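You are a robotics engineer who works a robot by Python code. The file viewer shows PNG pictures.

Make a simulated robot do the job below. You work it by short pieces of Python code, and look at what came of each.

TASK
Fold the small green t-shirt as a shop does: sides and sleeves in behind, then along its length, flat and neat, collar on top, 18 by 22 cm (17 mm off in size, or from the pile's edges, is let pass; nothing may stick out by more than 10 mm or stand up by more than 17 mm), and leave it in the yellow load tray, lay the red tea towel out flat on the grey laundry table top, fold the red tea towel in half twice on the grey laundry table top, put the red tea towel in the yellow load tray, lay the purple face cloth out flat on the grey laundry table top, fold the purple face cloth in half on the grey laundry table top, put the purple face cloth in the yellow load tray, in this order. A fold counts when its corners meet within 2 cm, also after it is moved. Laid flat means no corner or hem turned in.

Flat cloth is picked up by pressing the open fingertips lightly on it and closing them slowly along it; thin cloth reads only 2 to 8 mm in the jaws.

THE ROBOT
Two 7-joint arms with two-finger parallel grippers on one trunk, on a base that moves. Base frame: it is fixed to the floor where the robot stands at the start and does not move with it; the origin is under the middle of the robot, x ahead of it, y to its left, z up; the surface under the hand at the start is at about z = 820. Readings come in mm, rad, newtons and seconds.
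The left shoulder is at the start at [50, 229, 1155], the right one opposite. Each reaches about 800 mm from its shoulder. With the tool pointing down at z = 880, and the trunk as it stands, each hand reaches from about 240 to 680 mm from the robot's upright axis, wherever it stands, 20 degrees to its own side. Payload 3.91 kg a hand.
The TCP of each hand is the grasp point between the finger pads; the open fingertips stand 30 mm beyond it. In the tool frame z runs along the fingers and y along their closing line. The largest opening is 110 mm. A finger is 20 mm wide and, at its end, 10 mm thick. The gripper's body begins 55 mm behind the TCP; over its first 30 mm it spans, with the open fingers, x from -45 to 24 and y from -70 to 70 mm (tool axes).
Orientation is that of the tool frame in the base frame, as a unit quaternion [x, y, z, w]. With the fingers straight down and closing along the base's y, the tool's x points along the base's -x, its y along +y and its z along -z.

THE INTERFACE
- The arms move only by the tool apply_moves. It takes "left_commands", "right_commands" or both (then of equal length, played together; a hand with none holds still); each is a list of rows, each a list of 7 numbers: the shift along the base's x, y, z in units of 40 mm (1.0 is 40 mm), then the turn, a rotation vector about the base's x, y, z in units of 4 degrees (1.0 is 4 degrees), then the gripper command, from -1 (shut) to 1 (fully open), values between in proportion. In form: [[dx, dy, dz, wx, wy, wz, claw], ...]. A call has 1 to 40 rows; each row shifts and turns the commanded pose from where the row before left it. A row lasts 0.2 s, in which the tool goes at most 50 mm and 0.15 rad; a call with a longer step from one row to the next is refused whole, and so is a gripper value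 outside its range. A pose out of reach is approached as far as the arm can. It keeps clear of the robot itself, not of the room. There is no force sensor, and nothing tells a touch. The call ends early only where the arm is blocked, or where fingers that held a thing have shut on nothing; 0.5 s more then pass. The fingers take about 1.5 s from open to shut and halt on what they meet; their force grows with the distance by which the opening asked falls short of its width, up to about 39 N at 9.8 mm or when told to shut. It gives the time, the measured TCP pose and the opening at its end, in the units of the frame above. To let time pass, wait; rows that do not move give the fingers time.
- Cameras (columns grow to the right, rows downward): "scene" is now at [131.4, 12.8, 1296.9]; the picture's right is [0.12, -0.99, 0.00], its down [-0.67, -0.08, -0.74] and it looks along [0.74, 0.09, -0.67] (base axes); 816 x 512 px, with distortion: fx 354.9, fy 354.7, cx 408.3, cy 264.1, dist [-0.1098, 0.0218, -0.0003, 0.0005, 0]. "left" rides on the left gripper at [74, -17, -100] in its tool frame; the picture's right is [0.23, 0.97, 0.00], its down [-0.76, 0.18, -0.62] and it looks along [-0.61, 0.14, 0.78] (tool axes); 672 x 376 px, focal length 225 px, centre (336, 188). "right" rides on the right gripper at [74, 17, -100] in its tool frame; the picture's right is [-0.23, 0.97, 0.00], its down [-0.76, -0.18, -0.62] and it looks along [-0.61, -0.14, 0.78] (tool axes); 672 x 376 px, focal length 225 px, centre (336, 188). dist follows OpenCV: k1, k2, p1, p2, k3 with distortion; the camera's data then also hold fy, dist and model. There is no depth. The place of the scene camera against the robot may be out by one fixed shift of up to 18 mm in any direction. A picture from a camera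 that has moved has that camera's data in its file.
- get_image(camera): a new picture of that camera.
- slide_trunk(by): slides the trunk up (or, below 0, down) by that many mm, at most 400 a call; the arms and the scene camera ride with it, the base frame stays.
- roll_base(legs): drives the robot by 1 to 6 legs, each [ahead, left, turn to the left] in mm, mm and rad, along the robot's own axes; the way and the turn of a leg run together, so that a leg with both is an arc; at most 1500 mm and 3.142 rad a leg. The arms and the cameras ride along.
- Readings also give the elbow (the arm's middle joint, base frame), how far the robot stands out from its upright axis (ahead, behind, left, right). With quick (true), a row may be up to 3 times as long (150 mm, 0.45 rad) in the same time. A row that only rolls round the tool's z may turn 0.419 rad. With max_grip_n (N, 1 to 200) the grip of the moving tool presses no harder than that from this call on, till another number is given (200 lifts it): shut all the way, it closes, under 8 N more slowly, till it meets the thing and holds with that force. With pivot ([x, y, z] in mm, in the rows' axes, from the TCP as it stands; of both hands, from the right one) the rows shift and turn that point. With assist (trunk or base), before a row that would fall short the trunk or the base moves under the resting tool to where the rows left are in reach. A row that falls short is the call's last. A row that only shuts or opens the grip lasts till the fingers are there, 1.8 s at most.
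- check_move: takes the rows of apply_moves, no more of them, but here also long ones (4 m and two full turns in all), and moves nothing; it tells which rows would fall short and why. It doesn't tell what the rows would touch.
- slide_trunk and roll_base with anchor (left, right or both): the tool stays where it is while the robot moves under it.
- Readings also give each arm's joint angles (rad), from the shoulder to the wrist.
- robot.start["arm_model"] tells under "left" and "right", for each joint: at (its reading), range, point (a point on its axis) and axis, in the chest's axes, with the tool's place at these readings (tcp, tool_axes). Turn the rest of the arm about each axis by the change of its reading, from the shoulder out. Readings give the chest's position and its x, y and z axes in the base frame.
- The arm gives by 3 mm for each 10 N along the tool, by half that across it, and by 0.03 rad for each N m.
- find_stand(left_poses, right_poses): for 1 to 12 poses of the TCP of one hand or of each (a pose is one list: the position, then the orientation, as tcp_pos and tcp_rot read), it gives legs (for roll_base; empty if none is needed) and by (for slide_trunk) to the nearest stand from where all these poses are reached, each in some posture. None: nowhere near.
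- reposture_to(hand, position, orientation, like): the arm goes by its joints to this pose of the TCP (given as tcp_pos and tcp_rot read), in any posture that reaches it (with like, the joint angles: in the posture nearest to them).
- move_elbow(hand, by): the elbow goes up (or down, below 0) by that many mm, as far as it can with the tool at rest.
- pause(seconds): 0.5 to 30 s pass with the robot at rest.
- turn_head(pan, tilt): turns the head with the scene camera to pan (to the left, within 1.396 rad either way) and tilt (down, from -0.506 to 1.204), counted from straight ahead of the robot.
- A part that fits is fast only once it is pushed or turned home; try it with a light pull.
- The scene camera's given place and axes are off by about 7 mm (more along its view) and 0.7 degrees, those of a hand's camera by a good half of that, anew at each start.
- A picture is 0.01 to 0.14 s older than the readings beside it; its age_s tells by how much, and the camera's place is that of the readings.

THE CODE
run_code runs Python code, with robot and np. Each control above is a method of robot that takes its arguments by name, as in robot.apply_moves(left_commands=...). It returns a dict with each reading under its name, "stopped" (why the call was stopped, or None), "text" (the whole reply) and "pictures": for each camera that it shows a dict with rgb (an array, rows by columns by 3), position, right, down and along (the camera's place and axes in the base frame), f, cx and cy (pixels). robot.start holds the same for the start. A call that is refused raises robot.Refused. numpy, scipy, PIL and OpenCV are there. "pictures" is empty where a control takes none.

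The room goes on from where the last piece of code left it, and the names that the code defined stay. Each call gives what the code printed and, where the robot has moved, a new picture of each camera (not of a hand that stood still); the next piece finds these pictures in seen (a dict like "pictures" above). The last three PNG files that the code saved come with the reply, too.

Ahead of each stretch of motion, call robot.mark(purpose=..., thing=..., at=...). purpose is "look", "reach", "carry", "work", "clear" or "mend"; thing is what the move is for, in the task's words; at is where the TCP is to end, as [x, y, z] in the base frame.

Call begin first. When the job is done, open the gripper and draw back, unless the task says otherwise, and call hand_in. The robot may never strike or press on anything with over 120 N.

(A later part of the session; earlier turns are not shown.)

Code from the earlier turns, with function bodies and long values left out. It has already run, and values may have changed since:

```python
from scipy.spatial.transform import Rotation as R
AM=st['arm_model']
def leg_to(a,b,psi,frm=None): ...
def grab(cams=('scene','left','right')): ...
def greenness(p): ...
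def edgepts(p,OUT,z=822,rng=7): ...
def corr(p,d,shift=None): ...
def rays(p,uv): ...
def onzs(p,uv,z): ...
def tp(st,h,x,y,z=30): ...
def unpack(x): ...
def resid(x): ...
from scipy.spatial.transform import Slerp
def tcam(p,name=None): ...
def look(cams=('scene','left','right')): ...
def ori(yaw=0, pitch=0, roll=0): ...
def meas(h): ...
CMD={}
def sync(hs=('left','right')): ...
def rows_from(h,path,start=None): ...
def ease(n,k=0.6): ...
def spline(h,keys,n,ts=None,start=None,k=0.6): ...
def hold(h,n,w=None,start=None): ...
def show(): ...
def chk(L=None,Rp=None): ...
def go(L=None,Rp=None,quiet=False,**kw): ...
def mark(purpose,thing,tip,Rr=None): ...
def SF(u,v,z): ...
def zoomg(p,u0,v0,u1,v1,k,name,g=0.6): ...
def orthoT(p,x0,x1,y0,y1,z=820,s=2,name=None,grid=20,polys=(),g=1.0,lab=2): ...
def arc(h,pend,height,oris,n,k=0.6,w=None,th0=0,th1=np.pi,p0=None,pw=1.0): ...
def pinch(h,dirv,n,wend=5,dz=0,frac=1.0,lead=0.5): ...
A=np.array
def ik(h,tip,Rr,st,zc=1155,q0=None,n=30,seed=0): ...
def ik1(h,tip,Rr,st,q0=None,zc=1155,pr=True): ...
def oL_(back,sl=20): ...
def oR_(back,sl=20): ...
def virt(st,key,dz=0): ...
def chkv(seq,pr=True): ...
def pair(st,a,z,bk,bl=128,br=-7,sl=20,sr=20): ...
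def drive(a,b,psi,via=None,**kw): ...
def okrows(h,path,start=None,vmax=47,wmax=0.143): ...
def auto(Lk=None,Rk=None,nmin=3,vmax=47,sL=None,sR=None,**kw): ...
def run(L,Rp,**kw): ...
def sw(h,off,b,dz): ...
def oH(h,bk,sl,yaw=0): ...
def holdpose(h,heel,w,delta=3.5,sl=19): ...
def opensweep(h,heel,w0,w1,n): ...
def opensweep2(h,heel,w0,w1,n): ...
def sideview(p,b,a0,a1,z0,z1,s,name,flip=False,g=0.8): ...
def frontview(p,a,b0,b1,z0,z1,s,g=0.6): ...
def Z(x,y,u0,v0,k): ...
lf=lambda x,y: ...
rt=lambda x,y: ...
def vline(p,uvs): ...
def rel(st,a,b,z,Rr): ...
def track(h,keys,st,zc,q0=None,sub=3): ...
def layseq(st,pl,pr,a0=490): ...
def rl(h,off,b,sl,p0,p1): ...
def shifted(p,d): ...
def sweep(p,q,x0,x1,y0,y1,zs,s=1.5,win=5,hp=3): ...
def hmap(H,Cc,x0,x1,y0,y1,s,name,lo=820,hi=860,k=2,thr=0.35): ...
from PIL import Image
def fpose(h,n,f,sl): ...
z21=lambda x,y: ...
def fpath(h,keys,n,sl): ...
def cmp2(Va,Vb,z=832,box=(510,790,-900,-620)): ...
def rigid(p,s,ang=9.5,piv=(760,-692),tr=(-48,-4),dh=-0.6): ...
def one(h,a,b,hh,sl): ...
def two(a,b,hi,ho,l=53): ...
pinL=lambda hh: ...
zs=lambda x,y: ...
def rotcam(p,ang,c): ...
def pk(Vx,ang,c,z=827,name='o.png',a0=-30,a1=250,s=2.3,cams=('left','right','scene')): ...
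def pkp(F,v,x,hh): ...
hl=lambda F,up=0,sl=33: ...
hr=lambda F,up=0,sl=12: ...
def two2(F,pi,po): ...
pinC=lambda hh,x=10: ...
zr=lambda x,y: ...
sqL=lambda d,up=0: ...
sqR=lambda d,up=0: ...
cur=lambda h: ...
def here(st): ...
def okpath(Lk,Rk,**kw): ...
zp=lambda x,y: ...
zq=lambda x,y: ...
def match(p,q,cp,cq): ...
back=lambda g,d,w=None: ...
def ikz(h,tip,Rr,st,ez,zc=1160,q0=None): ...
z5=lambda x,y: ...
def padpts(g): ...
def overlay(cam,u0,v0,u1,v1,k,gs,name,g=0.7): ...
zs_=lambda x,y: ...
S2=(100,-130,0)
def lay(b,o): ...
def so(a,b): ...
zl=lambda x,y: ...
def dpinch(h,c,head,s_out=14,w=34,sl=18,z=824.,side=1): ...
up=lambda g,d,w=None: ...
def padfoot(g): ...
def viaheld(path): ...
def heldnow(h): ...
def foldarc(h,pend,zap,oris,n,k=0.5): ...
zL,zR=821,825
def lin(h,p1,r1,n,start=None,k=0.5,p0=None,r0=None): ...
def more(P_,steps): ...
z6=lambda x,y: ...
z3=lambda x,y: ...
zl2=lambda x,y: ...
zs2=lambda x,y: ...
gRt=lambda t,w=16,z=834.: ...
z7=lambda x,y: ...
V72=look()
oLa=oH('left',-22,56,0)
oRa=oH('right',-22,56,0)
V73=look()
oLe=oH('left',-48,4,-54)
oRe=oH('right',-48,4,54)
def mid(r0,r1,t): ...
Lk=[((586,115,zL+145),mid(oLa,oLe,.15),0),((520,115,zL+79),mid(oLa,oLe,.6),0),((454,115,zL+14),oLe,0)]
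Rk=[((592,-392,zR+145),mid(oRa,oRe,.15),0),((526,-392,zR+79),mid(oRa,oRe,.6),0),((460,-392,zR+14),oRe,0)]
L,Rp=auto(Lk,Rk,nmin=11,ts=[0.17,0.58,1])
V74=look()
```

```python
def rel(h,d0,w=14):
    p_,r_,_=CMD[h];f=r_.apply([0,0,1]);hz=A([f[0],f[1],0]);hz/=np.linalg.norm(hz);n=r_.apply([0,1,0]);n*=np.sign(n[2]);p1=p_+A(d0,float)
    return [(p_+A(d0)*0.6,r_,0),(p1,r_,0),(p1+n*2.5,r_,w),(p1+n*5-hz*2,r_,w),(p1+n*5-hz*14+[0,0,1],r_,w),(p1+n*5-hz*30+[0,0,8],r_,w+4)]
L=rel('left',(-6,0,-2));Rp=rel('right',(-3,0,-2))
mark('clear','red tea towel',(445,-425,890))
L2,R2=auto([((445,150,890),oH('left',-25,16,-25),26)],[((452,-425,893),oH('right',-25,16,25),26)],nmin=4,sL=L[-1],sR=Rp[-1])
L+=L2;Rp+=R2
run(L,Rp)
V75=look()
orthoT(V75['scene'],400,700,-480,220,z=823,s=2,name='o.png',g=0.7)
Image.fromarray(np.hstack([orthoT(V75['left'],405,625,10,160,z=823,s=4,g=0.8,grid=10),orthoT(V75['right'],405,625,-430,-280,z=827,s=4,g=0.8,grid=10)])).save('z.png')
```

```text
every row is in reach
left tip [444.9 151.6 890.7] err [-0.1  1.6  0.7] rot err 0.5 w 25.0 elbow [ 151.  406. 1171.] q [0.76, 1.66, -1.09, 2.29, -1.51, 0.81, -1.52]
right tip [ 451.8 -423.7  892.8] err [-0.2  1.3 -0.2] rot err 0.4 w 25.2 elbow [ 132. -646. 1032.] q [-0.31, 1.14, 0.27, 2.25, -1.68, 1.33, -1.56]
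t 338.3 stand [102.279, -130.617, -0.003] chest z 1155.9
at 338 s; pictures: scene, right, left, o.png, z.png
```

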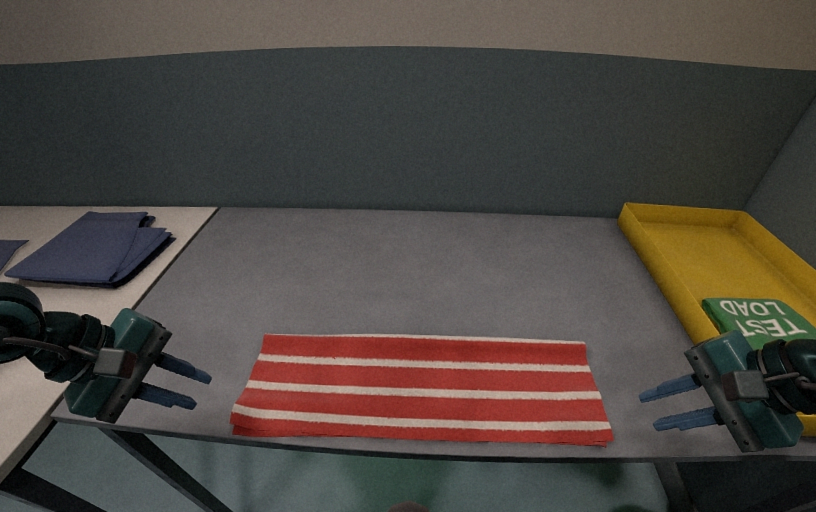

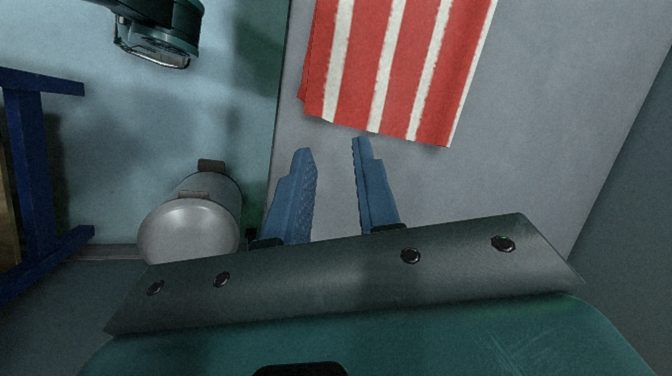

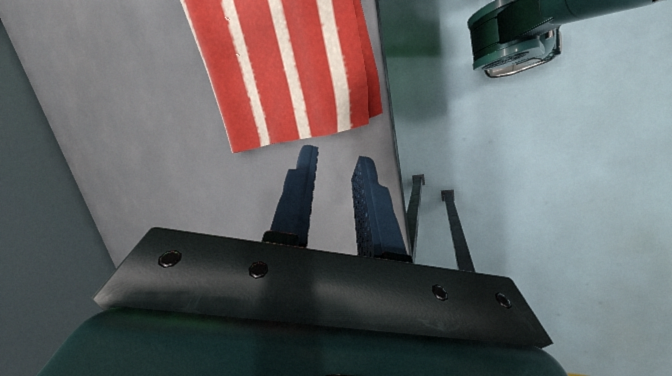

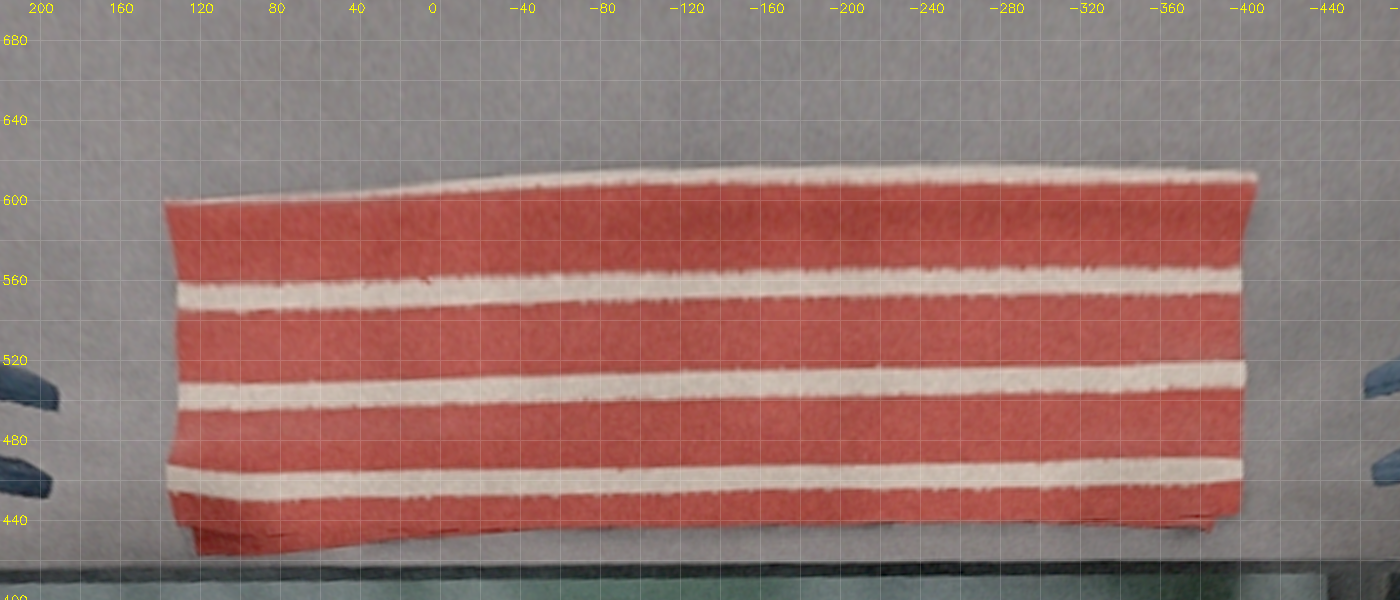

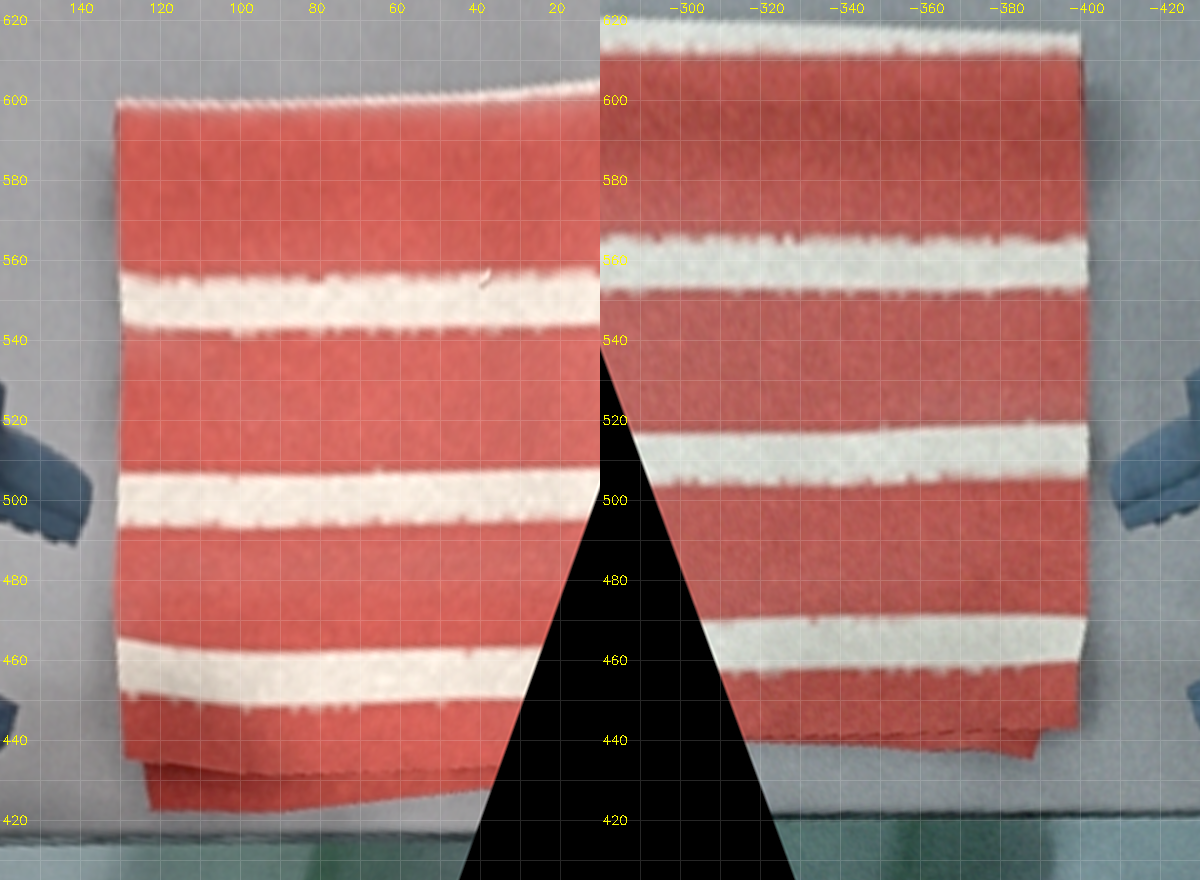

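```python
def nearR(P,roll,yaw=0):
    """fingers ahead, pitched P deg from straight down; roll 0: camera on the right, 90: camera on top, 180: camera on the left"""
    return R.from_euler('z',yaw,degrees=True)*R.from_euler('y',-P,degrees=True)*ori(-270+roll)
def farR(tilt,sl=0,yaw=0):
    """closing along b, camera on the far side; tilt>0: fingers point right; sl>0: fingers point ahead"""
    return R.from_euler('z',yaw,degrees=True)*R.from_euler('x',-tilt,degrees=True)*R.from_euler('y',-sl,degrees=True)*ori(180)
print(nearR(40,0).apply(np.eye(3)).round(2),(nearR(40,180)*oH('right',-40,0,0).inv()).magnitude(),farR(45,10).apply(np.eye(3)).round(2))
def keysF2(sh=0):
    return [(((555,-375,824),farR(0,22)),((427,-387,826),nearR(40,0))),
     (((585,-365,900),farR(35,15)),((445,-378,900),nearR(70,80))),
     (((600,-350+sh,1075),farR(45,10)),((455,-350+sh,1075),nearR(80,90))),
     (((600,-190+sh,915),farR(48,8)),((455,-180+sh,915),nearR(70,100,10))),
     (((600,-115+sh,840),farR(50,5)),((455,-100+sh,835),nearR(45,180,15)))]
def scan(st,keys,zc=1155,ezL=1060,ezR=1040):
    out=[]
    for i,h,ez,q0 in((0,'left',ezL,[1.3,0.2,-1.5,1.2,-1.8,1.2,1.0]),(1,'right',ezR,[0.2,1.2,-0.4,2.1,-2.3,0.9,2.2])):
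        lo,hi=np.array(AM[h]['range']).T;q=np.array(q0);o=[]
        for k in keys:
            e,q,pts=ik(h,k[i][0],k[i][1],st,zc,q,1)[0];m=np.minimum(q-lo,hi-q);o.append('%d/j%d:%.2f'%(e,m.argmin()+1,m.min()))
        out.append(o)
    return out
for st in [(100,-130,0),(100,-100,-15),(100,-50,-20),(80,0,-25),(120,0,-25),(120,-50,-15),(140,0,-20),(120,30,-30)]:
    print(st,scan(st,keysF2()))
```

```text
[[ 0.  -1.   0. ]
 [-0.8 -0.  -0.6]
 [ 0.6 -0.  -0.8]] 2.2887833992611187e-16 [[ 1.   0.1  0.1]
 [-0.  -0.7  0.7]
 [ 0.2 -0.7 -0.7]]
(100, -130, 0) [['41/j2:0.03', '0/j2:0.26', '0/j2:0.30', '0/j2:0.79', '0/j2:0.92'], ['30/j4:0.03', '30/j4:0.03', '131/j2:0.03', '46/j2:0.03', '124/j2:0.03']]
(100, -100, -15) [['0/j2:0.06', '0/j2:0.55', '0/j2:0.64', '0/j4:0.66', '0/j4:0.74'], ['1/j5:0.03', '0/j5:0.03', '79/j2:0.03', '36/j2:0.03', '0/j5:0.03']]
(100, -50, -20) [['10/j2:0.03', '0/j2:0.48', '0/j2:0.57', '0/j4:0.66', '0/j4:0.70'], ['0/j5:0.19', '0/j5:0.03', '46/j4:0.03', '18/j5:0.03', '0/j5:0.03']]
(80, 0, -25) [['31/j2:0.03', '0/j2:0.44', '0/j2:0.55', '0/j4:0.75', '0/j4:0.76'], ['0/j5:0.38', '0/j5:0.03', '0/j4:0.07', '3/j2:0.03', '0/j5:0.03']]
(120, 0, -25) [['27/j2:0.03', '0/j2:0.44', '0/j2:0.55', '0/j4:0.61', '0/j4:0.61'], ['0/j4:0.32', '0/j5:0.03', '20/j4:0.03', '0/j5:0.03', '9/j5:0.03']]
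(120, -50, -15) [['33/j2:0.03', '0/j2:0.37', '0/j2:0.44', '0/j4:0.67', '0/j4:0.70'], ['0/j5:0.11', '0/j5:0.03', '79/j4:0.03', '13/j2:0.03', '0/j5:0.03']]
(140, 0, -20) [['50/j2:0.03', '0/j2:0.32', '0/j2:0.42', '0/j4:0.63', '0/j4:0.62'], ['0/j4:0.21', '0/j5:0.03', '50/j4:0.03', '15/j4:0.03', '14/j5:0.03']]
(120, 30, -30) [['28/j2:0.03', '0/j2:0.47', '0/j2:0.58', '0/j4:0.60', '0/j4:0.58'], ['0/j4:0.44', '0/j5:0.03', '0/j4:0.08', '0/j5:0.03', '8/j5:0.03']]
at 338 s; pictures: none, as the robot has not moved
```

```python
def sw(tilt,sl=0,yaw=180):
    """closing along b; tilt>0: fingers point right; sl>0: fingers point ahead; yaw 180: camera far side, 0: camera near side"""
    return R.from_euler('x',-tilt,degrees=True)*R.from_euler('y',-sl,degrees=True)*ori(yaw)
def scan1(h,st,keys,q0,zc=1155):
    lo,hi=np.array(AM[h]['range']).T;q=np.array(q0);o=[]
    for p_,r_ in keys:
        e,q,pts=ik(h,p_,r_,st,zc,q,1)[0];m=np.minimum(q-lo,hi-q);o.append('%d/j%d:%.2f'%(e,m.argmin()+1,m.min()))
    return o
qL0=[1.3,0.2,-1.5,1.2,-1.8,1.2,1.0];qR0=[0.5,1.1,-0.4,1.8,-1.6,1.0,-2.3]
pickL=[((555,-375,824),sw(0,22)),((585,-330,900),sw(25,15))]
pickR=[((408,-376,826),sw(-45,15,0)),((430,-340,900),sw(-20,15,0))]
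def upleg(b): return [((590,b,1070),sw(35,10))],[((440,b,1070),sw(0,15,0))]
def down(b): return [((595,b-75,915),sw(42,8)),((595,b-15,840),sw(48,5))],[((450,b-75,915),sw(18,15,0)),((450,b,835),sw(32,15,0))]
for st in [(100,-130,0),(100,-130,-10),(100,-100,-15),(100,-50,-20),(80,0,-25),(60,-100,-10),(60,-50,-18),(140,-160,-5)]:
    print(st,scan1('left',st,pickL+upleg(-350)[0]+down(-100)[0],qL0),scan1('right',st,pickR+upleg(-350)[1]+down(-100)[1],qR0))
```

```text
(100, -130, 0) ['41/j2:0.03', '0/j2:0.28', '0/j2:0.23', '0/j2:0.80', '0/j2:0.93'] ['9/j7:0.03', '0/j4:0.03', '0/j4:0.14', '0/j2:0.46', '0/j2:0.05']
(100, -130, -10) ['0/j2:0.06', '0/j2:0.54', '0/j2:0.52', '0/j4:0.67', '0/j4:0.77'] ['0/j7:0.15', '0/j4:0.17', '0/j6:0.03', '0/j6:0.03', '0/j6:0.03']
(100, -100, -15) ['0/j2:0.06', '0/j2:0.56', '0/j2:0.55', '0/j4:0.63', '0/j4:0.71'] ['0/j7:0.08', '0/j4:0.27', '0/j6:0.03', '0/j6:0.03', '0/j6:0.03']
(100, -50, -20) ['10/j2:0.03', '0/j2:0.50', '0/j2:0.48', '0/j4:0.63', '0/j4:0.67'] ['11/j7:0.03', '0/j6:0.31', '0/j6:0.03', '0/j6:0.03', '0/j6:0.03']
(80, 0, -25) ['31/j2:0.03', '0/j2:0.46', '0/j2:0.45', '0/j4:0.72', '0/j4:0.73'] ['37/j7:0.03', '0/j7:0.26', '0/j6:0.03', '0/j6:0.03', '0/j6:0.03']
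(60, -100, -10) ['24/j2:0.03', '0/j2:0.40', '0/j2:0.36', '0/j4:0.88', '0/j4:0.96'] ['0/j7:0.08', '0/j4:0.34', '0/j6:0.03', '0/j6:0.03', '0/j6:0.03']
(60, -50, -18) ['26/j2:0.03', '0/j2:0.44', '0/j2:0.42', '0/j4:0.82', '0/j4:0.87'] ['11/j7:0.03', '0/j6:0.36', '0/j6:0.03', '0/j6:0.03', '0/j6:0.03']
(140, -160, -5) ['0/j2:0.07', '0/j2:0.54', '0/j2:0.51', '0/j4:0.56', '0/j4:0.68'] ['0/j7:0.15', '20/j4:0.03', '0/j6:0.03', '0/j6:0.03', '7/j2:0.03']
at 338 s; pictures: none, as the robot has not moved
```

```python
for psi in(-10,-20):
  for a0 in(70,120):
    for y in(-240,-170,-100,-30):
        st=(a0,0,psi);o=[]
        for tl,sl in((32,15),(20,20),(20,0)):
            best=None
            for ez in(960,1020,1080,1140):
                q,pts,e=ikz('right',(450,y,835),sw(tl,sl,0),st,ez,1155,[0.9,0.8,-1.2,2.0,-1.8,1.5,-2.0]);lo,hi=np.array(AM['right']['range']).T;m=np.minimum(q-lo,hi-q)
                if e<2 and(best is None or m.min()>best[0]): best=(round(m.min(),2),int(m.argmin()+1),ez)
            o.append(best)
        print(psi,a0,y,[(float(b[0]),b[1],b[2]) if b else None for b in o],scan1('left',st,[((595,y-15,840),sw(48,5))],qL0))
```

```text
-10 70 -240 [(0.32, 6, 1140), (0.37, 4, 1140), (0.43, 6, 1140)] ['0/j2:0.47']
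-10 70 -170 [(0.3, 6, 1140), (0.45, 6, 1140), (0.42, 6, 1140)] ['0/j2:0.69']
-10 70 -100 [(0.29, 6, 1140), (0.42, 6, 1140), (0.42, 6, 1140)] ['0/j2:0.90']
-10 70 -30 [(0.15, 2, 1140), (0.3, 2, 1140), (0.28, 2, 1140)] ['0/j4:0.95']
-10 120 -240 [(0.28, 6, 1140), (0.2, 4, 1140), (0.42, 6, 1140)] ['0/j2:0.54']
-10 120 -170 [(0.26, 6, 1140), (0.29, 4, 1140), (0.41, 6, 1140)] ['0/j2:0.76']
-10 120 -100 [(0.26, 6, 1140), (0.37, 6, 1140), (0.41, 6, 1140)] ['0/j4:0.84']
-10 120 -30 [(0.13, 2, 1140), (0.28, 2, 1140), (0.3, 2, 1140)] ['0/j4:0.74']
-20 70 -240 [(0.37, 6, 1140), (0.52, 4, 1140), (0.46, 6, 1140)] ['0/j2:0.74']
-20 70 -170 [(0.34, 6, 1140), (0.5, 6, 1140), (0.44, 6, 1140)] ['0/j2:0.96']
-20 70 -100 [(0.19, 2, 1140), (0.35, 2, 1140), (0.3, 2, 1140)] ['0/j4:0.86']
-20 70 -30 [(0.04, 2, 1080), (0.19, 2, 1080), (0.13, 2, 1080)] ['0/j4:0.77']
-20 120 -240 [(0.32, 6, 1140), (0.34, 4, 1140), (0.43, 6, 1140)] ['0/j2:0.77']
-20 120 -170 [(0.29, 6, 1140), (0.42, 4, 1140), (0.42, 6, 1140)] ['0/j4:0.81']
-20 120 -100 [(0.2, 2, 1140), (0.36, 2, 1140), (0.34, 2, 1140)] ['0/j4:0.67']
-20 120 -30 [(0.06, 2, 1080), (0.2, 2, 1080), (0.17, 2, 1080)] ['0/j4:0.58']
at 338 s; pictures: none, as the robot has not moved
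```

```python
def best(h,p_,r_,st,zc,q0,ezs=None):
    lo,hi=np.array(AM[h]['range']).T;o=[]
    for ez in (ezs or [zc-200,zc-140,zc-80,zc-20]):
        q,pts,e=ikz(h,p_,r_,st,ez,zc,q0);m=np.minimum(q-lo,hi-q)
        o.append('%d:%.2f/j%d'%(ez,m.min(),m.argmin()+1) if e<2 and abs(pts[3][2]-ez)<8 else '-')
    return o
for zc in(1155,1270):
  for st in[(110,-190,0),(60,-150,0)]:
    for P_,yw in((40,30),(40,45),(35,20)):
        print(zc,st,P_,yw,'R',best('right',(427,-385,828),oH('right',-P_,0,yw),st,zc,[0,1.1,-0.2,2.2,-2.2,0.8,-1.3]),'L',best('left',(427,-155,824),oH('left',-P_,0,-yw),st,zc,[1.0,1.1,-1.4,2.2,-2.2,0.8,-0.8]))
```

```text
1155 (110, -190, 0) 40 30 R ['955:-0.03/j4', '1015:-0.03/j4', '1075:-0.05/j5', '1135:-0.48/j1'] L ['955:-0.19/j5', '1015:-0.14/j5', '1075:-0.10/j5', '1135:-0.07/j5']
1155 (110, -190, 0) 40 45 R ['955:0.05/j4', '1015:0.05/j4', '1075:0.05/j4', '1135:-0.58/j1'] L ['955:-0.01/j5', '1015:-0.03/j5', '1075:-0.08/j5', '1135:-0.14/j5']
1155 (110, -190, 0) 35 20 R ['955:-0.06/j4', '1015:-0.06/j4', '1075:-0.06/j4', '1135:-0.13/j5'] L ['955:-0.09/j5', '1015:0.02/j5', '1075:0.10/j5', '1135:0.12/j4']
1155 (60, -150, 0) 40 30 R ['955:0.13/j4', '1015:0.13/j4', '1075:0.13/j4', '1135:0.08/j5'] L ['955:-0.07/j5', '1015:-0.00/j5', '1075:0.05/j5', '1135:0.08/j5']
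1155 (60, -150, 0) 40 45 R ['955:0.22/j4', '1015:0.22/j4', '1075:0.22/j4', '1135:-0.72/j1'] L ['955:0.10/j5', '1015:0.11/j5', '1075:0.09/j5', '1135:0.04/j5']
1155 (60, -150, 0) 35 20 R ['955:0.09/j4', '1015:0.09/j4', '1075:0.09/j4', '1135:0.09/j4'] L ['955:0.00/j5', '1015:0.12/j5', '1075:0.21/j5', '1135:0.28/j5']
1270 (110, -190, 0) 40 30 R ['1070:-0.03/j5', '1130:-0.37/j5', '1190:-0.66/j5', '1250:-0.79/j5'] L ['1070:-0.42/j5', '1130:-0.37/j5', '1190:-0.31/j5', '1250:-0.30/j3']
1270 (110, -190, 0) 40 45 R ['1070:0.37/j4', '1130:0.14/j5', '1190:-0.48/j5', '1250:-0.99/j5'] L ['1070:-0.29/j5', '1130:-0.38/j5', '1190:-0.46/j5', '1250:-0.49/j5']
1270 (110, -190, 0) 35 20 R ['1070:-0.21/j5', '1130:-0.34/j5', '1190:-0.46/j5', '1250:-0.54/j5'] L ['1070:-0.28/j5', '1130:-0.17/j5', '1190:-0.08/j5', '1250:-0.16/j3']
1270 (60, -150, 0) 40 30 R ['1070:0.26/j5', '1130:-0.01/j5', '1190:-0.43/j5', '1250:-0.81/j5'] L ['1070:-0.27/j5', '1130:-0.22/j5', '1190:-0.18/j5', '1250:-0.14/j5']
1270 (60, -150, 0) 40 45 R ['1070:0.52/j4', '1130:0.52/j4', '1190:0.07/j5', '1250:-1.01/j5'] L ['1070:-0.14/j5', '1130:-0.21/j5', '1190:-0.29/j5', '1250:-0.38/j5']
1270 (60, -150, 0) 35 20 R ['1070:0.05/j5', '1130:-0.09/j5', '1190:-0.28/j5', '1250:-0.50/j5'] L ['1070:-0.15/j5', '1130:-0.04/j5', '1190:0.04/j5', '1250:-0.03/j3']
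at 338 s; pictures: none, as the robot has not moved
```

```python
qRn=[0,1.1,-0.2,2.2,-2.2,0.8,-1.3];qLn=[1.0,1.1,-1.4,2.2,-2.2,0.8,-0.8]
c=0
for st in[(20,0,0),(20,100,0),(20,100,-12),(20,170,-20),(60,170,-20),(0,60,-8),(60,120,-15),(60,220,-25)]:
    print(st,'R',best('right',(427,c-115,828),oH('right',-40,0,5),st,1155,qRn),'L',best('left',(427,c+115,824),oH('left',-40,0,-45),st,1155,qLn))
print()
for st in[(241,-307,-20),(241,-307,-28),(241,-307,-14)]:
  for yR in(5,-10):
    print(st,yR,'R',scan1('right',st,[((890,-900,1000),oH('right',-70,0,yR)),((780,-900,840),oH('right',-55,0,yR))],[1.2,1.0,-0.8,0.8,-1.6,1.2,-1.6]),'L',scan1('left',st,[((890,-668,1000),oH('left',-70,0,-45)),((780,-668,836),oH('left',-55,0,-45))],[1.3,-0.2,-1.6,0.7,-2.0,0.8,-0.3]))
```

```text
(20, 0, 0) R ['955:-0.13/j5', '1015:-0.03/j5', '1075:0.04/j5', '1135:0.10/j5'] L ['955:0.28/j4', '1015:0.28/j4', '1075:0.28/j4', '1135:0.16/j5']
(20, 100, 0) R ['955:-0.04/j5', '1015:-0.02/j5', '1075:-0.02/j5', '1135:-0.04/j5'] L ['955:0.21/j5', '1015:0.22/j5', '1075:0.19/j5', '1135:0.12/j5']
(20, 100, -12) R ['955:0.04/j5', '1015:0.08/j5', '1075:0.09/j5', '1135:0.08/j5'] L ['955:0.12/j5', '1015:0.10/j5', '1075:0.06/j5', '1135:-0.02/j5']
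(20, 170, -20) R ['955:0.22/j5', '1015:0.25/j5', '1075:0.24/j5', '1135:0.19/j5'] L ['955:-0.00/j5', '1015:0.02/j5', '1075:0.02/j5', '1135:0.00/j5']
(60, 170, -20) R ['955:0.18/j5', '1015:0.18/j5', '1075:0.16/j5', '1135:0.09/j5'] L ['955:-0.11/j5', '1015:-0.07/j5', '1075:-0.06/j5', '1135:-0.06/j5']
(0, 60, -8) R ['955:-0.01/j5', '1015:0.06/j5', '1075:0.10/j5', '1135:0.11/j5'] L ['955:0.27/j5', '1015:0.25/j5', '1075:0.19/j5', '1135:0.07/j5']
(60, 120, -15) R ['955:0.03/j5', '1015:0.05/j5', '1075:0.04/j5', '1135:0.01/j5'] L ['955:-0.05/j5', '1015:-0.06/j5', '1075:-0.08/j5', '1135:-0.12/j5']
(60, 220, -25) R ['955:0.33/j5', '1015:0.35/j5', '1075:0.32/j5', '1135:0.23/j5'] L ['955:-0.12/j5', '1015:-0.05/j5', '1075:-0.00/j5', '1135:0.03/j5']

(241, -307, -20) 5 R ['0/j4:0.10', '0/j7:0.59'] L ['0/j5:0.19', '0/j5:0.22']
(241, -307, -20) -10 R ['0/j4:0.71', '0/j5:0.85'] L ['0/j5:0.19', '0/j5:0.22']
(241, -307, -28) 5 R ['27/j4:0.10', '0/j7:0.31'] L ['0/j5:0.09', '0/j5:0.15']
(241, -307, -28) -10 R ['1/j4:0.10', '35/j4:0.03'] L ['0/j5:0.09', '0/j5:0.15']
(241, -307, -14) 5 R ['0/j7:0.48', '0/j7:0.66'] L ['0/j2:0.16', '0/j2:0.12']
(241, -307, -14) -10 R ['0/j5:0.83', '0/j5:0.81'] L ['0/j2:0.16', '0/j2:0.12']
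at 338 s; pictures: none, as the robot has not moved
```

```python
S3=(105,-135,-11)
dR0=((471,-370,826),sw(0,0,0),24);dR1=((431,-370,826),sw(0,0,0),24)
hovL=((560,-330,900),sw(12,20),32)
chkv([(S3,((520,20,900),oH('left',-10,16,20)),((465,-390,870),sw(-8,8,-20))),(S3,((560,-200,905),sw(15,15,150)),dR0),(S3,hovL,dR1),(S3,((555,-375,824),sw(0,22)),((408,-376,826),sw(-45,15,0))),
 (S3,((590,-400,1070),sw(35,10)),((440,-400,1070),sw(0,15,0))),(S3,((595,-165,840),sw(48,5)),((450,-150,835),sw(25,12,0)))])
```

```text
every row is in reach
at 338 s; pictures: scene
```

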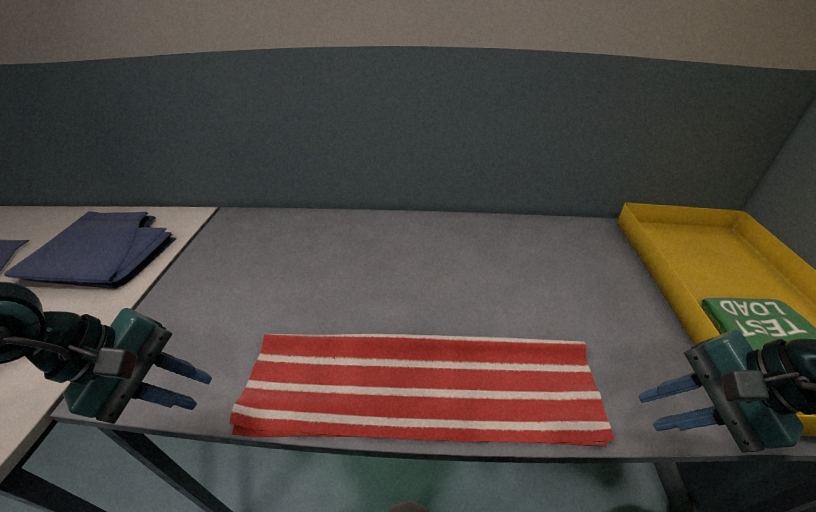

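```python
mark('reach','red tea towel',dR0[0],dR0[1])
drive(*S3)
print(CMD['left'][0],CMD['right'][0])
L,Rp=auto([((545,-40,905),oH('left',-8,14,25),30),((565,-200,905),sw(15,18,165),32)],[((450,-400,880),sw(-10,8,-15),24),up((A(dR0[0],float),)+dR0[1:],14),(A(dR0[0],float),)+dR0[1:]],nmin=8)
print(len(L));print([ikz('right',p_,r_,S3,1040)[0][3:].round(2).tolist() for p_,r_,w_ in Rp[::4]])
chk(L,Rp);
V76=look(('scene',));orthoT(V76['scene'],400,700,-480,220,z=823,s=2,name='o.png',g=0.7)
```

```text
left tip [494.3  78.6 890.7] err [0. 0. 0.] rot err 0.0 w 25.0 elbow [ 254.  382. 1171.] q [0.76, 1.66, -1.09, 2.29, -1.5, 0.81, -1.52]
right tip [ 394.4 -488.4  892.4] err [0. 0. 0.] rot err 0.0 w 25.2 elbow [  38. -647. 1032.] q [-0.32, 1.14, 0.27, 2.25, -1.68, 1.33, -1.57]
t 339.5 stand [105.233, -139.395, -0.181] chest z 1155.9
[494.3  78.6 890.7] [ 394.4 -488.4  892.4]
21
[[2.24, -1.68, 1.31, -1.59], [2.23, -1.73, 1.37, -1.69], [2.21, -1.8, 1.46, -1.84], [2.16, -1.89, 1.55, -2.03], [2.02, -1.93, 1.65, -2.14], [1.94, -1.97, 1.62, -2.2]]
every row is in reach
at 340 s; pictures: scene, right, left, o.png
```

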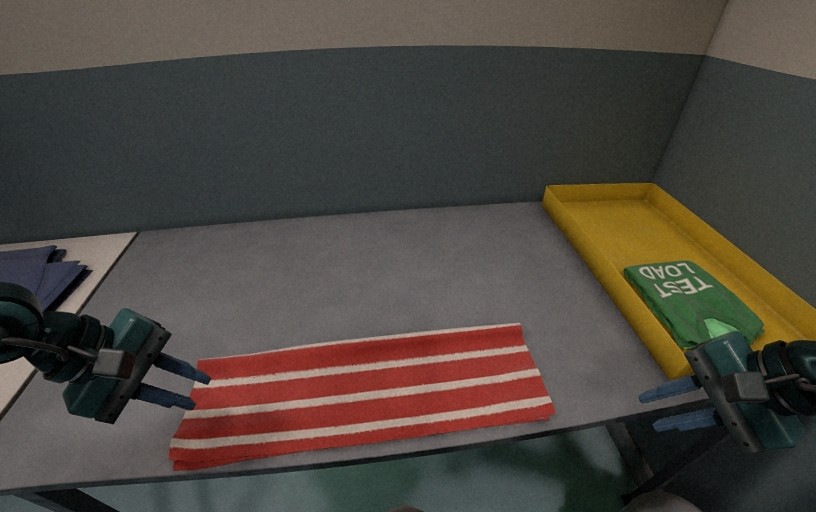

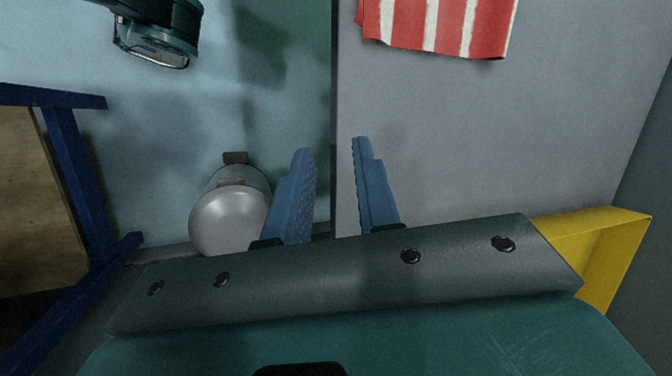

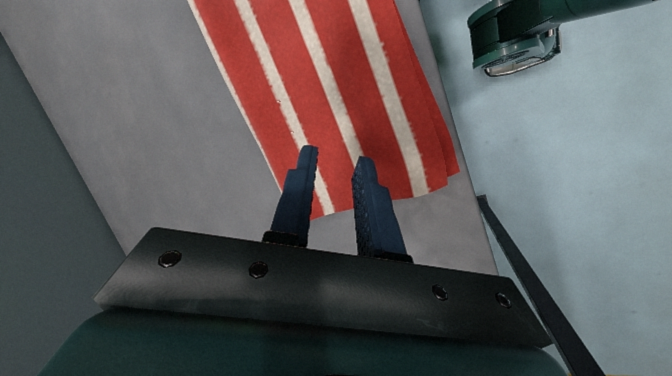

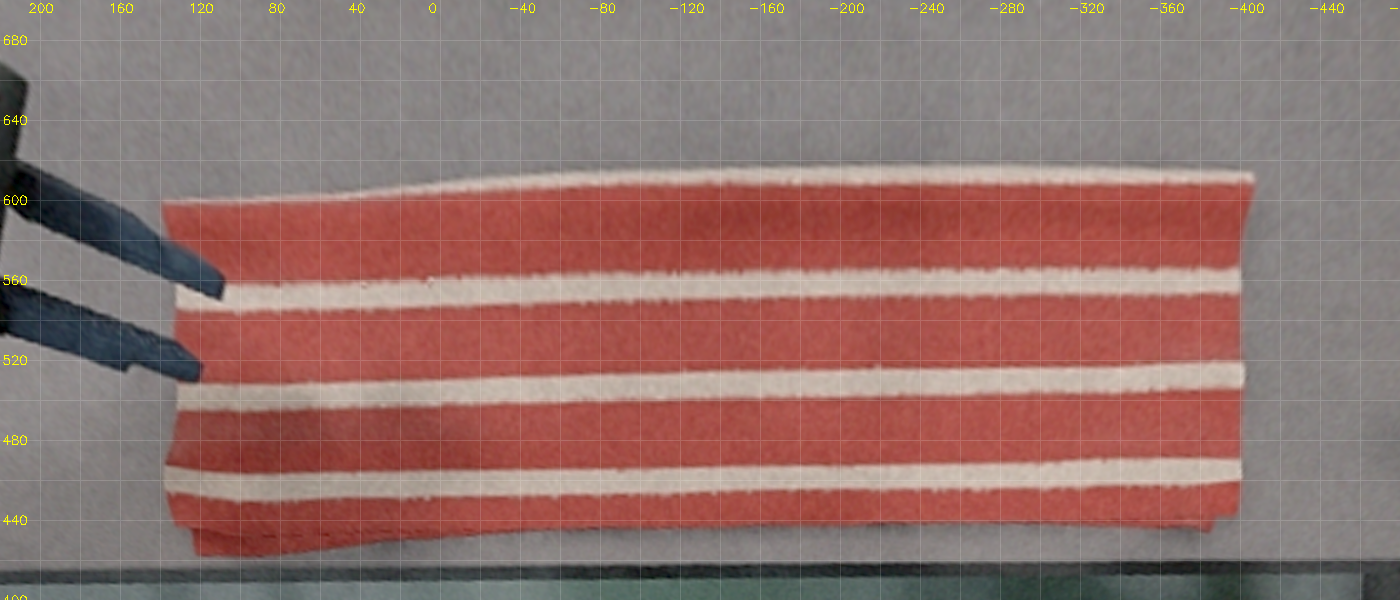

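```python
K=lambda g:(A(g[0],float),g[1],g[2])
_,Rp=auto(None,[((450,-400,878),sw(-10,8,-15),24),up(K(dR0),14),K(dR0)],nmin=8)
Rp+=hold('right',1,start=Rp[-1])+spline('right',[K(dR1)],5,start=K(dR0))
L,_=auto([((545,-40,905),oH('left',-8,14,25),30),((565,-235,900),sw(15,18,160),32)],None,nmin=len(Rp),k=0.25)
print(len(L),len(Rp));Rp+=hold('right',len(L)-len(Rp),start=Rp[-1])
mark('work','red tea towel',dR1[0],dR1[1])
run(L,Rp)
V77=look();orthoT(V77['scene'],380,700,-480,220,z=823,s=2,name='o.png',g=0.7)
Image.fromarray(np.hstack([orthoT(V77['left'],380,620,-430,-280,z=823,s=4,g=0.8,grid=10),orthoT(V77['right'],380,620,-430,-280,z=827,s=4,g=0.8,grid=10)])).save('z.png')
```

```text
20 20
every row is in reach
left tip [ 564.7 -235.2  900.7] err [-0.3 -0.2  0.7] rot err 0.4 w 30.9 elbow [463.  98. 996.] q [0.99, 0.28, -1.09, 1.84, -2.37, 1.68, 1.13]
right tip [ 431.1 -370.3  826.1] err [ 0.1 -0.3  0.1] rot err 0.3 w 22.3 elbow [ 247. -603.  999.] q [0.8, 0.76, -1.07, 2.1, -2.07, 1.76, -2.18]
t 344.1 stand [105.223, -139.494, -0.181] chest z 1155.5
at 344 s; pictures: scene, right, left, o.png, z.png
```

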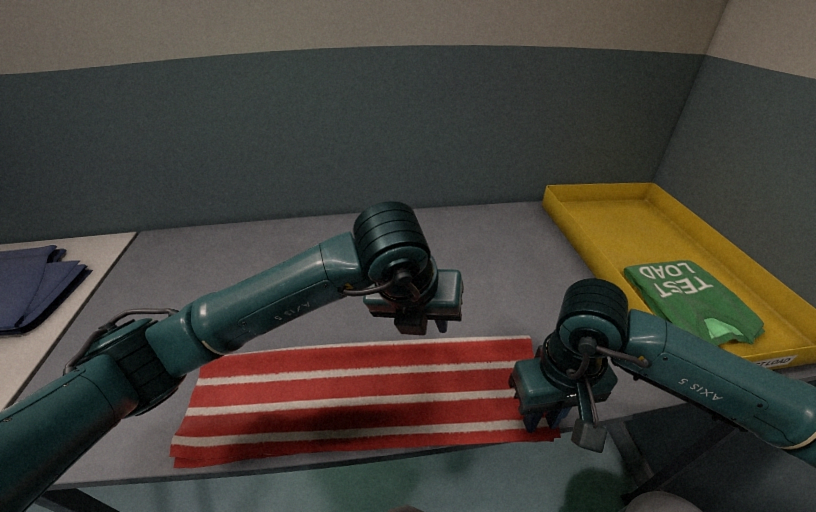

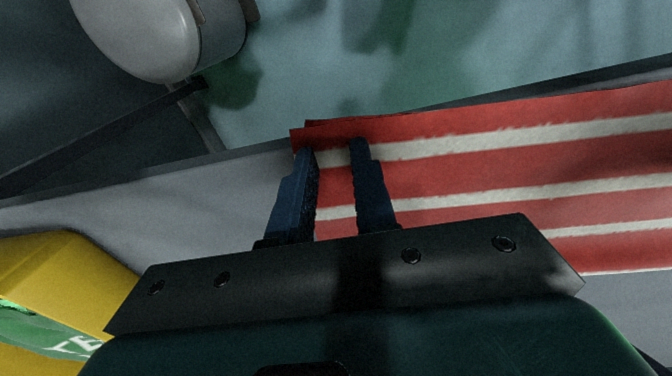

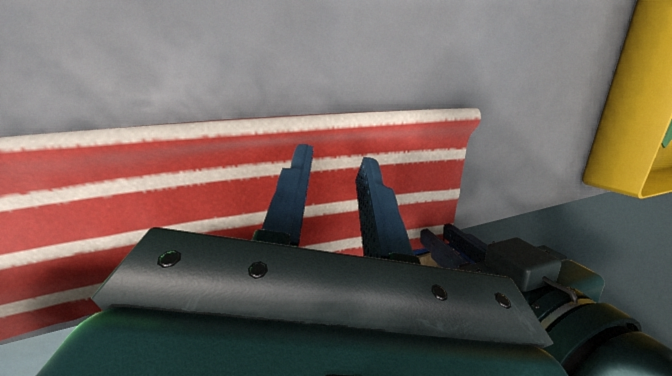

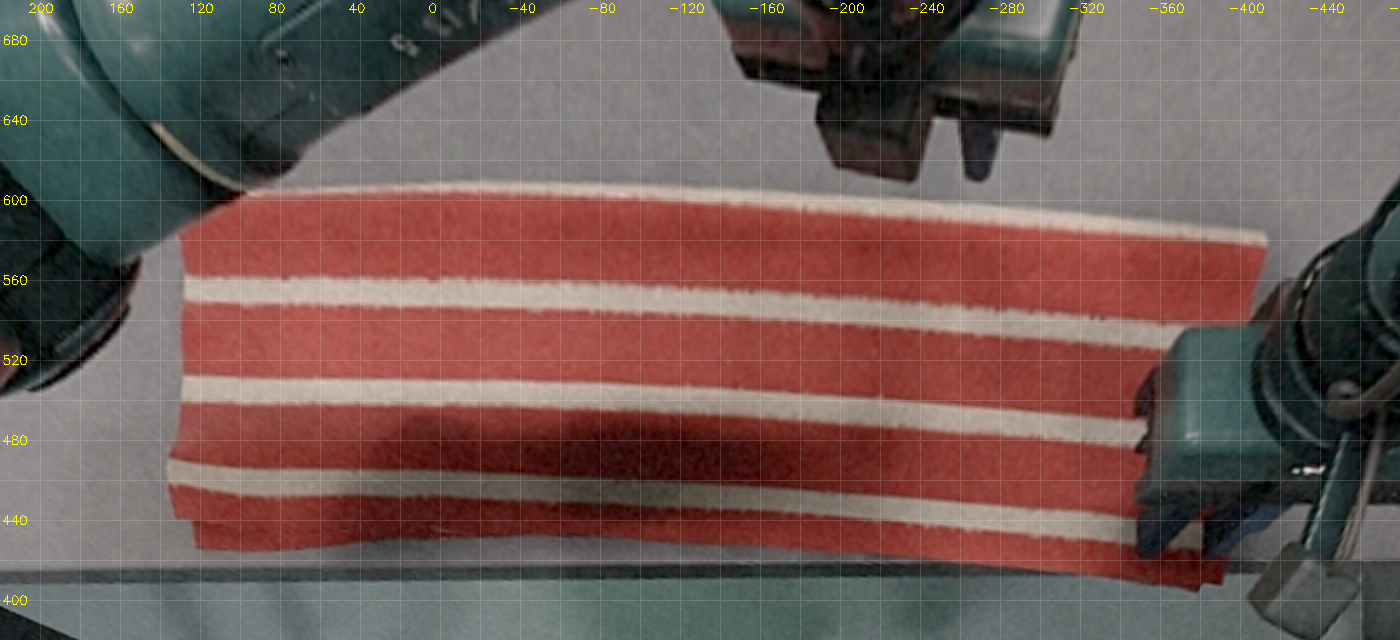

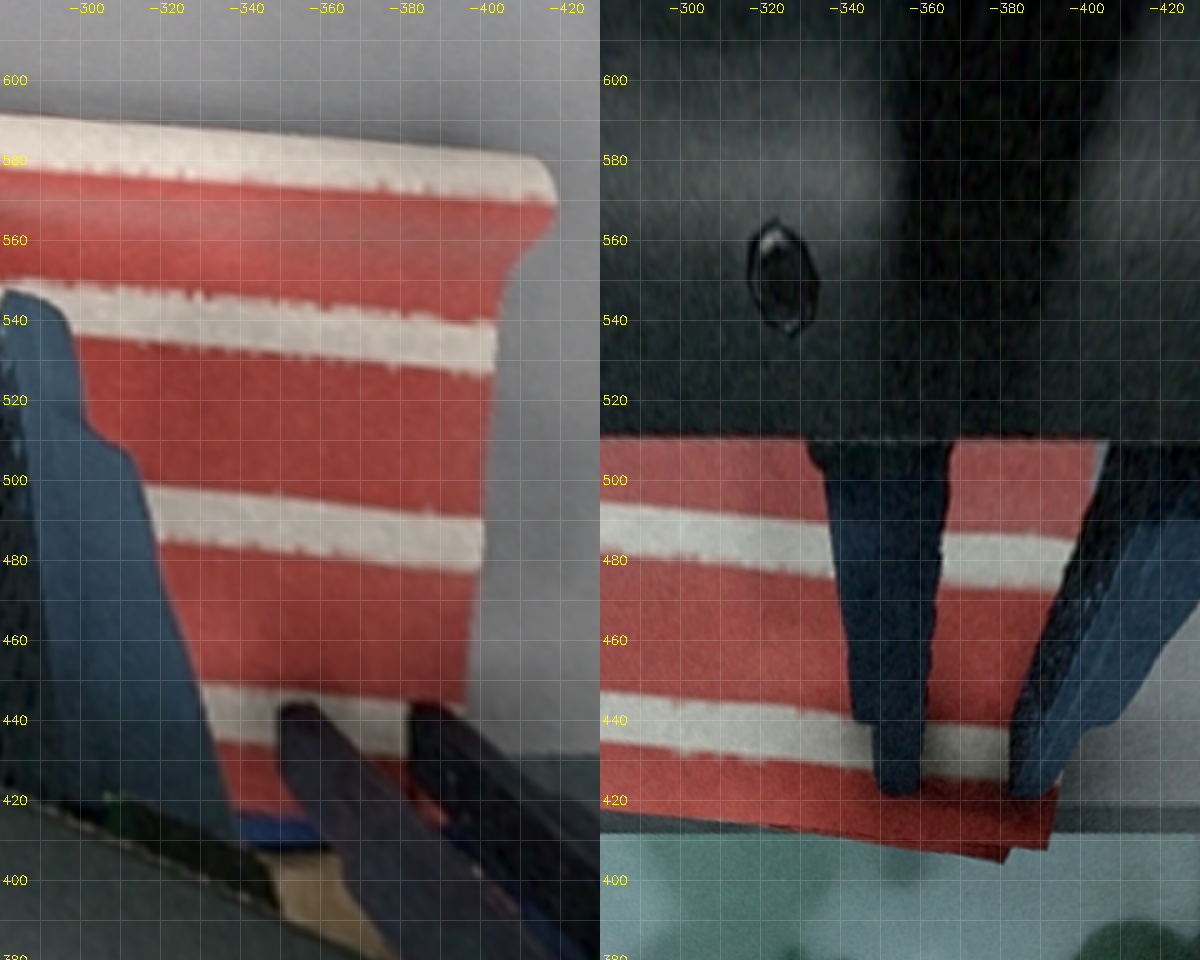

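```python
Rn=sw(-45,14,0);nN=Rn.apply([0,1,0]);nN*=np.sign(nN[2])
PN=A([406.,-370,826]);gN=(PN-8*nN,Rn,28)
Rp=[(A([429.,-370,824.8]),sw(0,0,0),24),(A([424.,-370,824.8]),sw(0,0,0),24),(A([420.,-370,824.8]),sw(0,0,0),24)]
_,R2=auto(None,[((414,-382,846),sw(-12,5,0),26),back(gN,30),gN],sR=Rp[-1],nmin=8,ts=[0.25,0.72,1])
Rp+=R2
L,_=auto([((548,-372,875),sw(0,22),32)],None,nmin=len(Rp),k=0.5)
print(len(L),len(Rp),[ikz('right',p_,r_,S3,1000)[0][3:].round(2).tolist() for p_,r_,w_ in Rp[-1:]])
mark('reach','red tea towel',PN,Rn)
run(L,Rp)
V78=look()
overlay(V78['right'],230,60,430,220,6,[(PN,Rn,3)],'z2.png')
Image.fromarray(np.hstack([orthoT(V78['left'],480,620,-440,-300,z=823,s=5,g=0.8,grid=10),orthoT(V78['scene'],480,620,-440,-300,z=823,s=5,g=0.8,grid=10)])).save('z.png')
```

```text
15 15 [[2.07, -1.53, 1.0, -2.85]]
every row is in reach
left tip [ 547.8 -372.3  875.8] err [-0.2 -0.3  0.8] rot err 0.1 w 30.9 elbow [ 451.  -73. 1059.] q [1.23, -0.27, -1.41, 1.18, -2.36, 1.66, 1.55]
right tip [ 406.2 -375.7  820.2] err [ 0.2 -0.  -0.2] rot err 0.3 w 28.1 elbow [ 100. -665. 1054.] q [0.28, 1.25, -0.78, 2.09, -1.38, 0.77, -2.86]
t 347.5 stand [105.223, -139.494, -0.181] chest z 1156.0
at 348 s; pictures: scene, right, left, z2.png, z.png
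```

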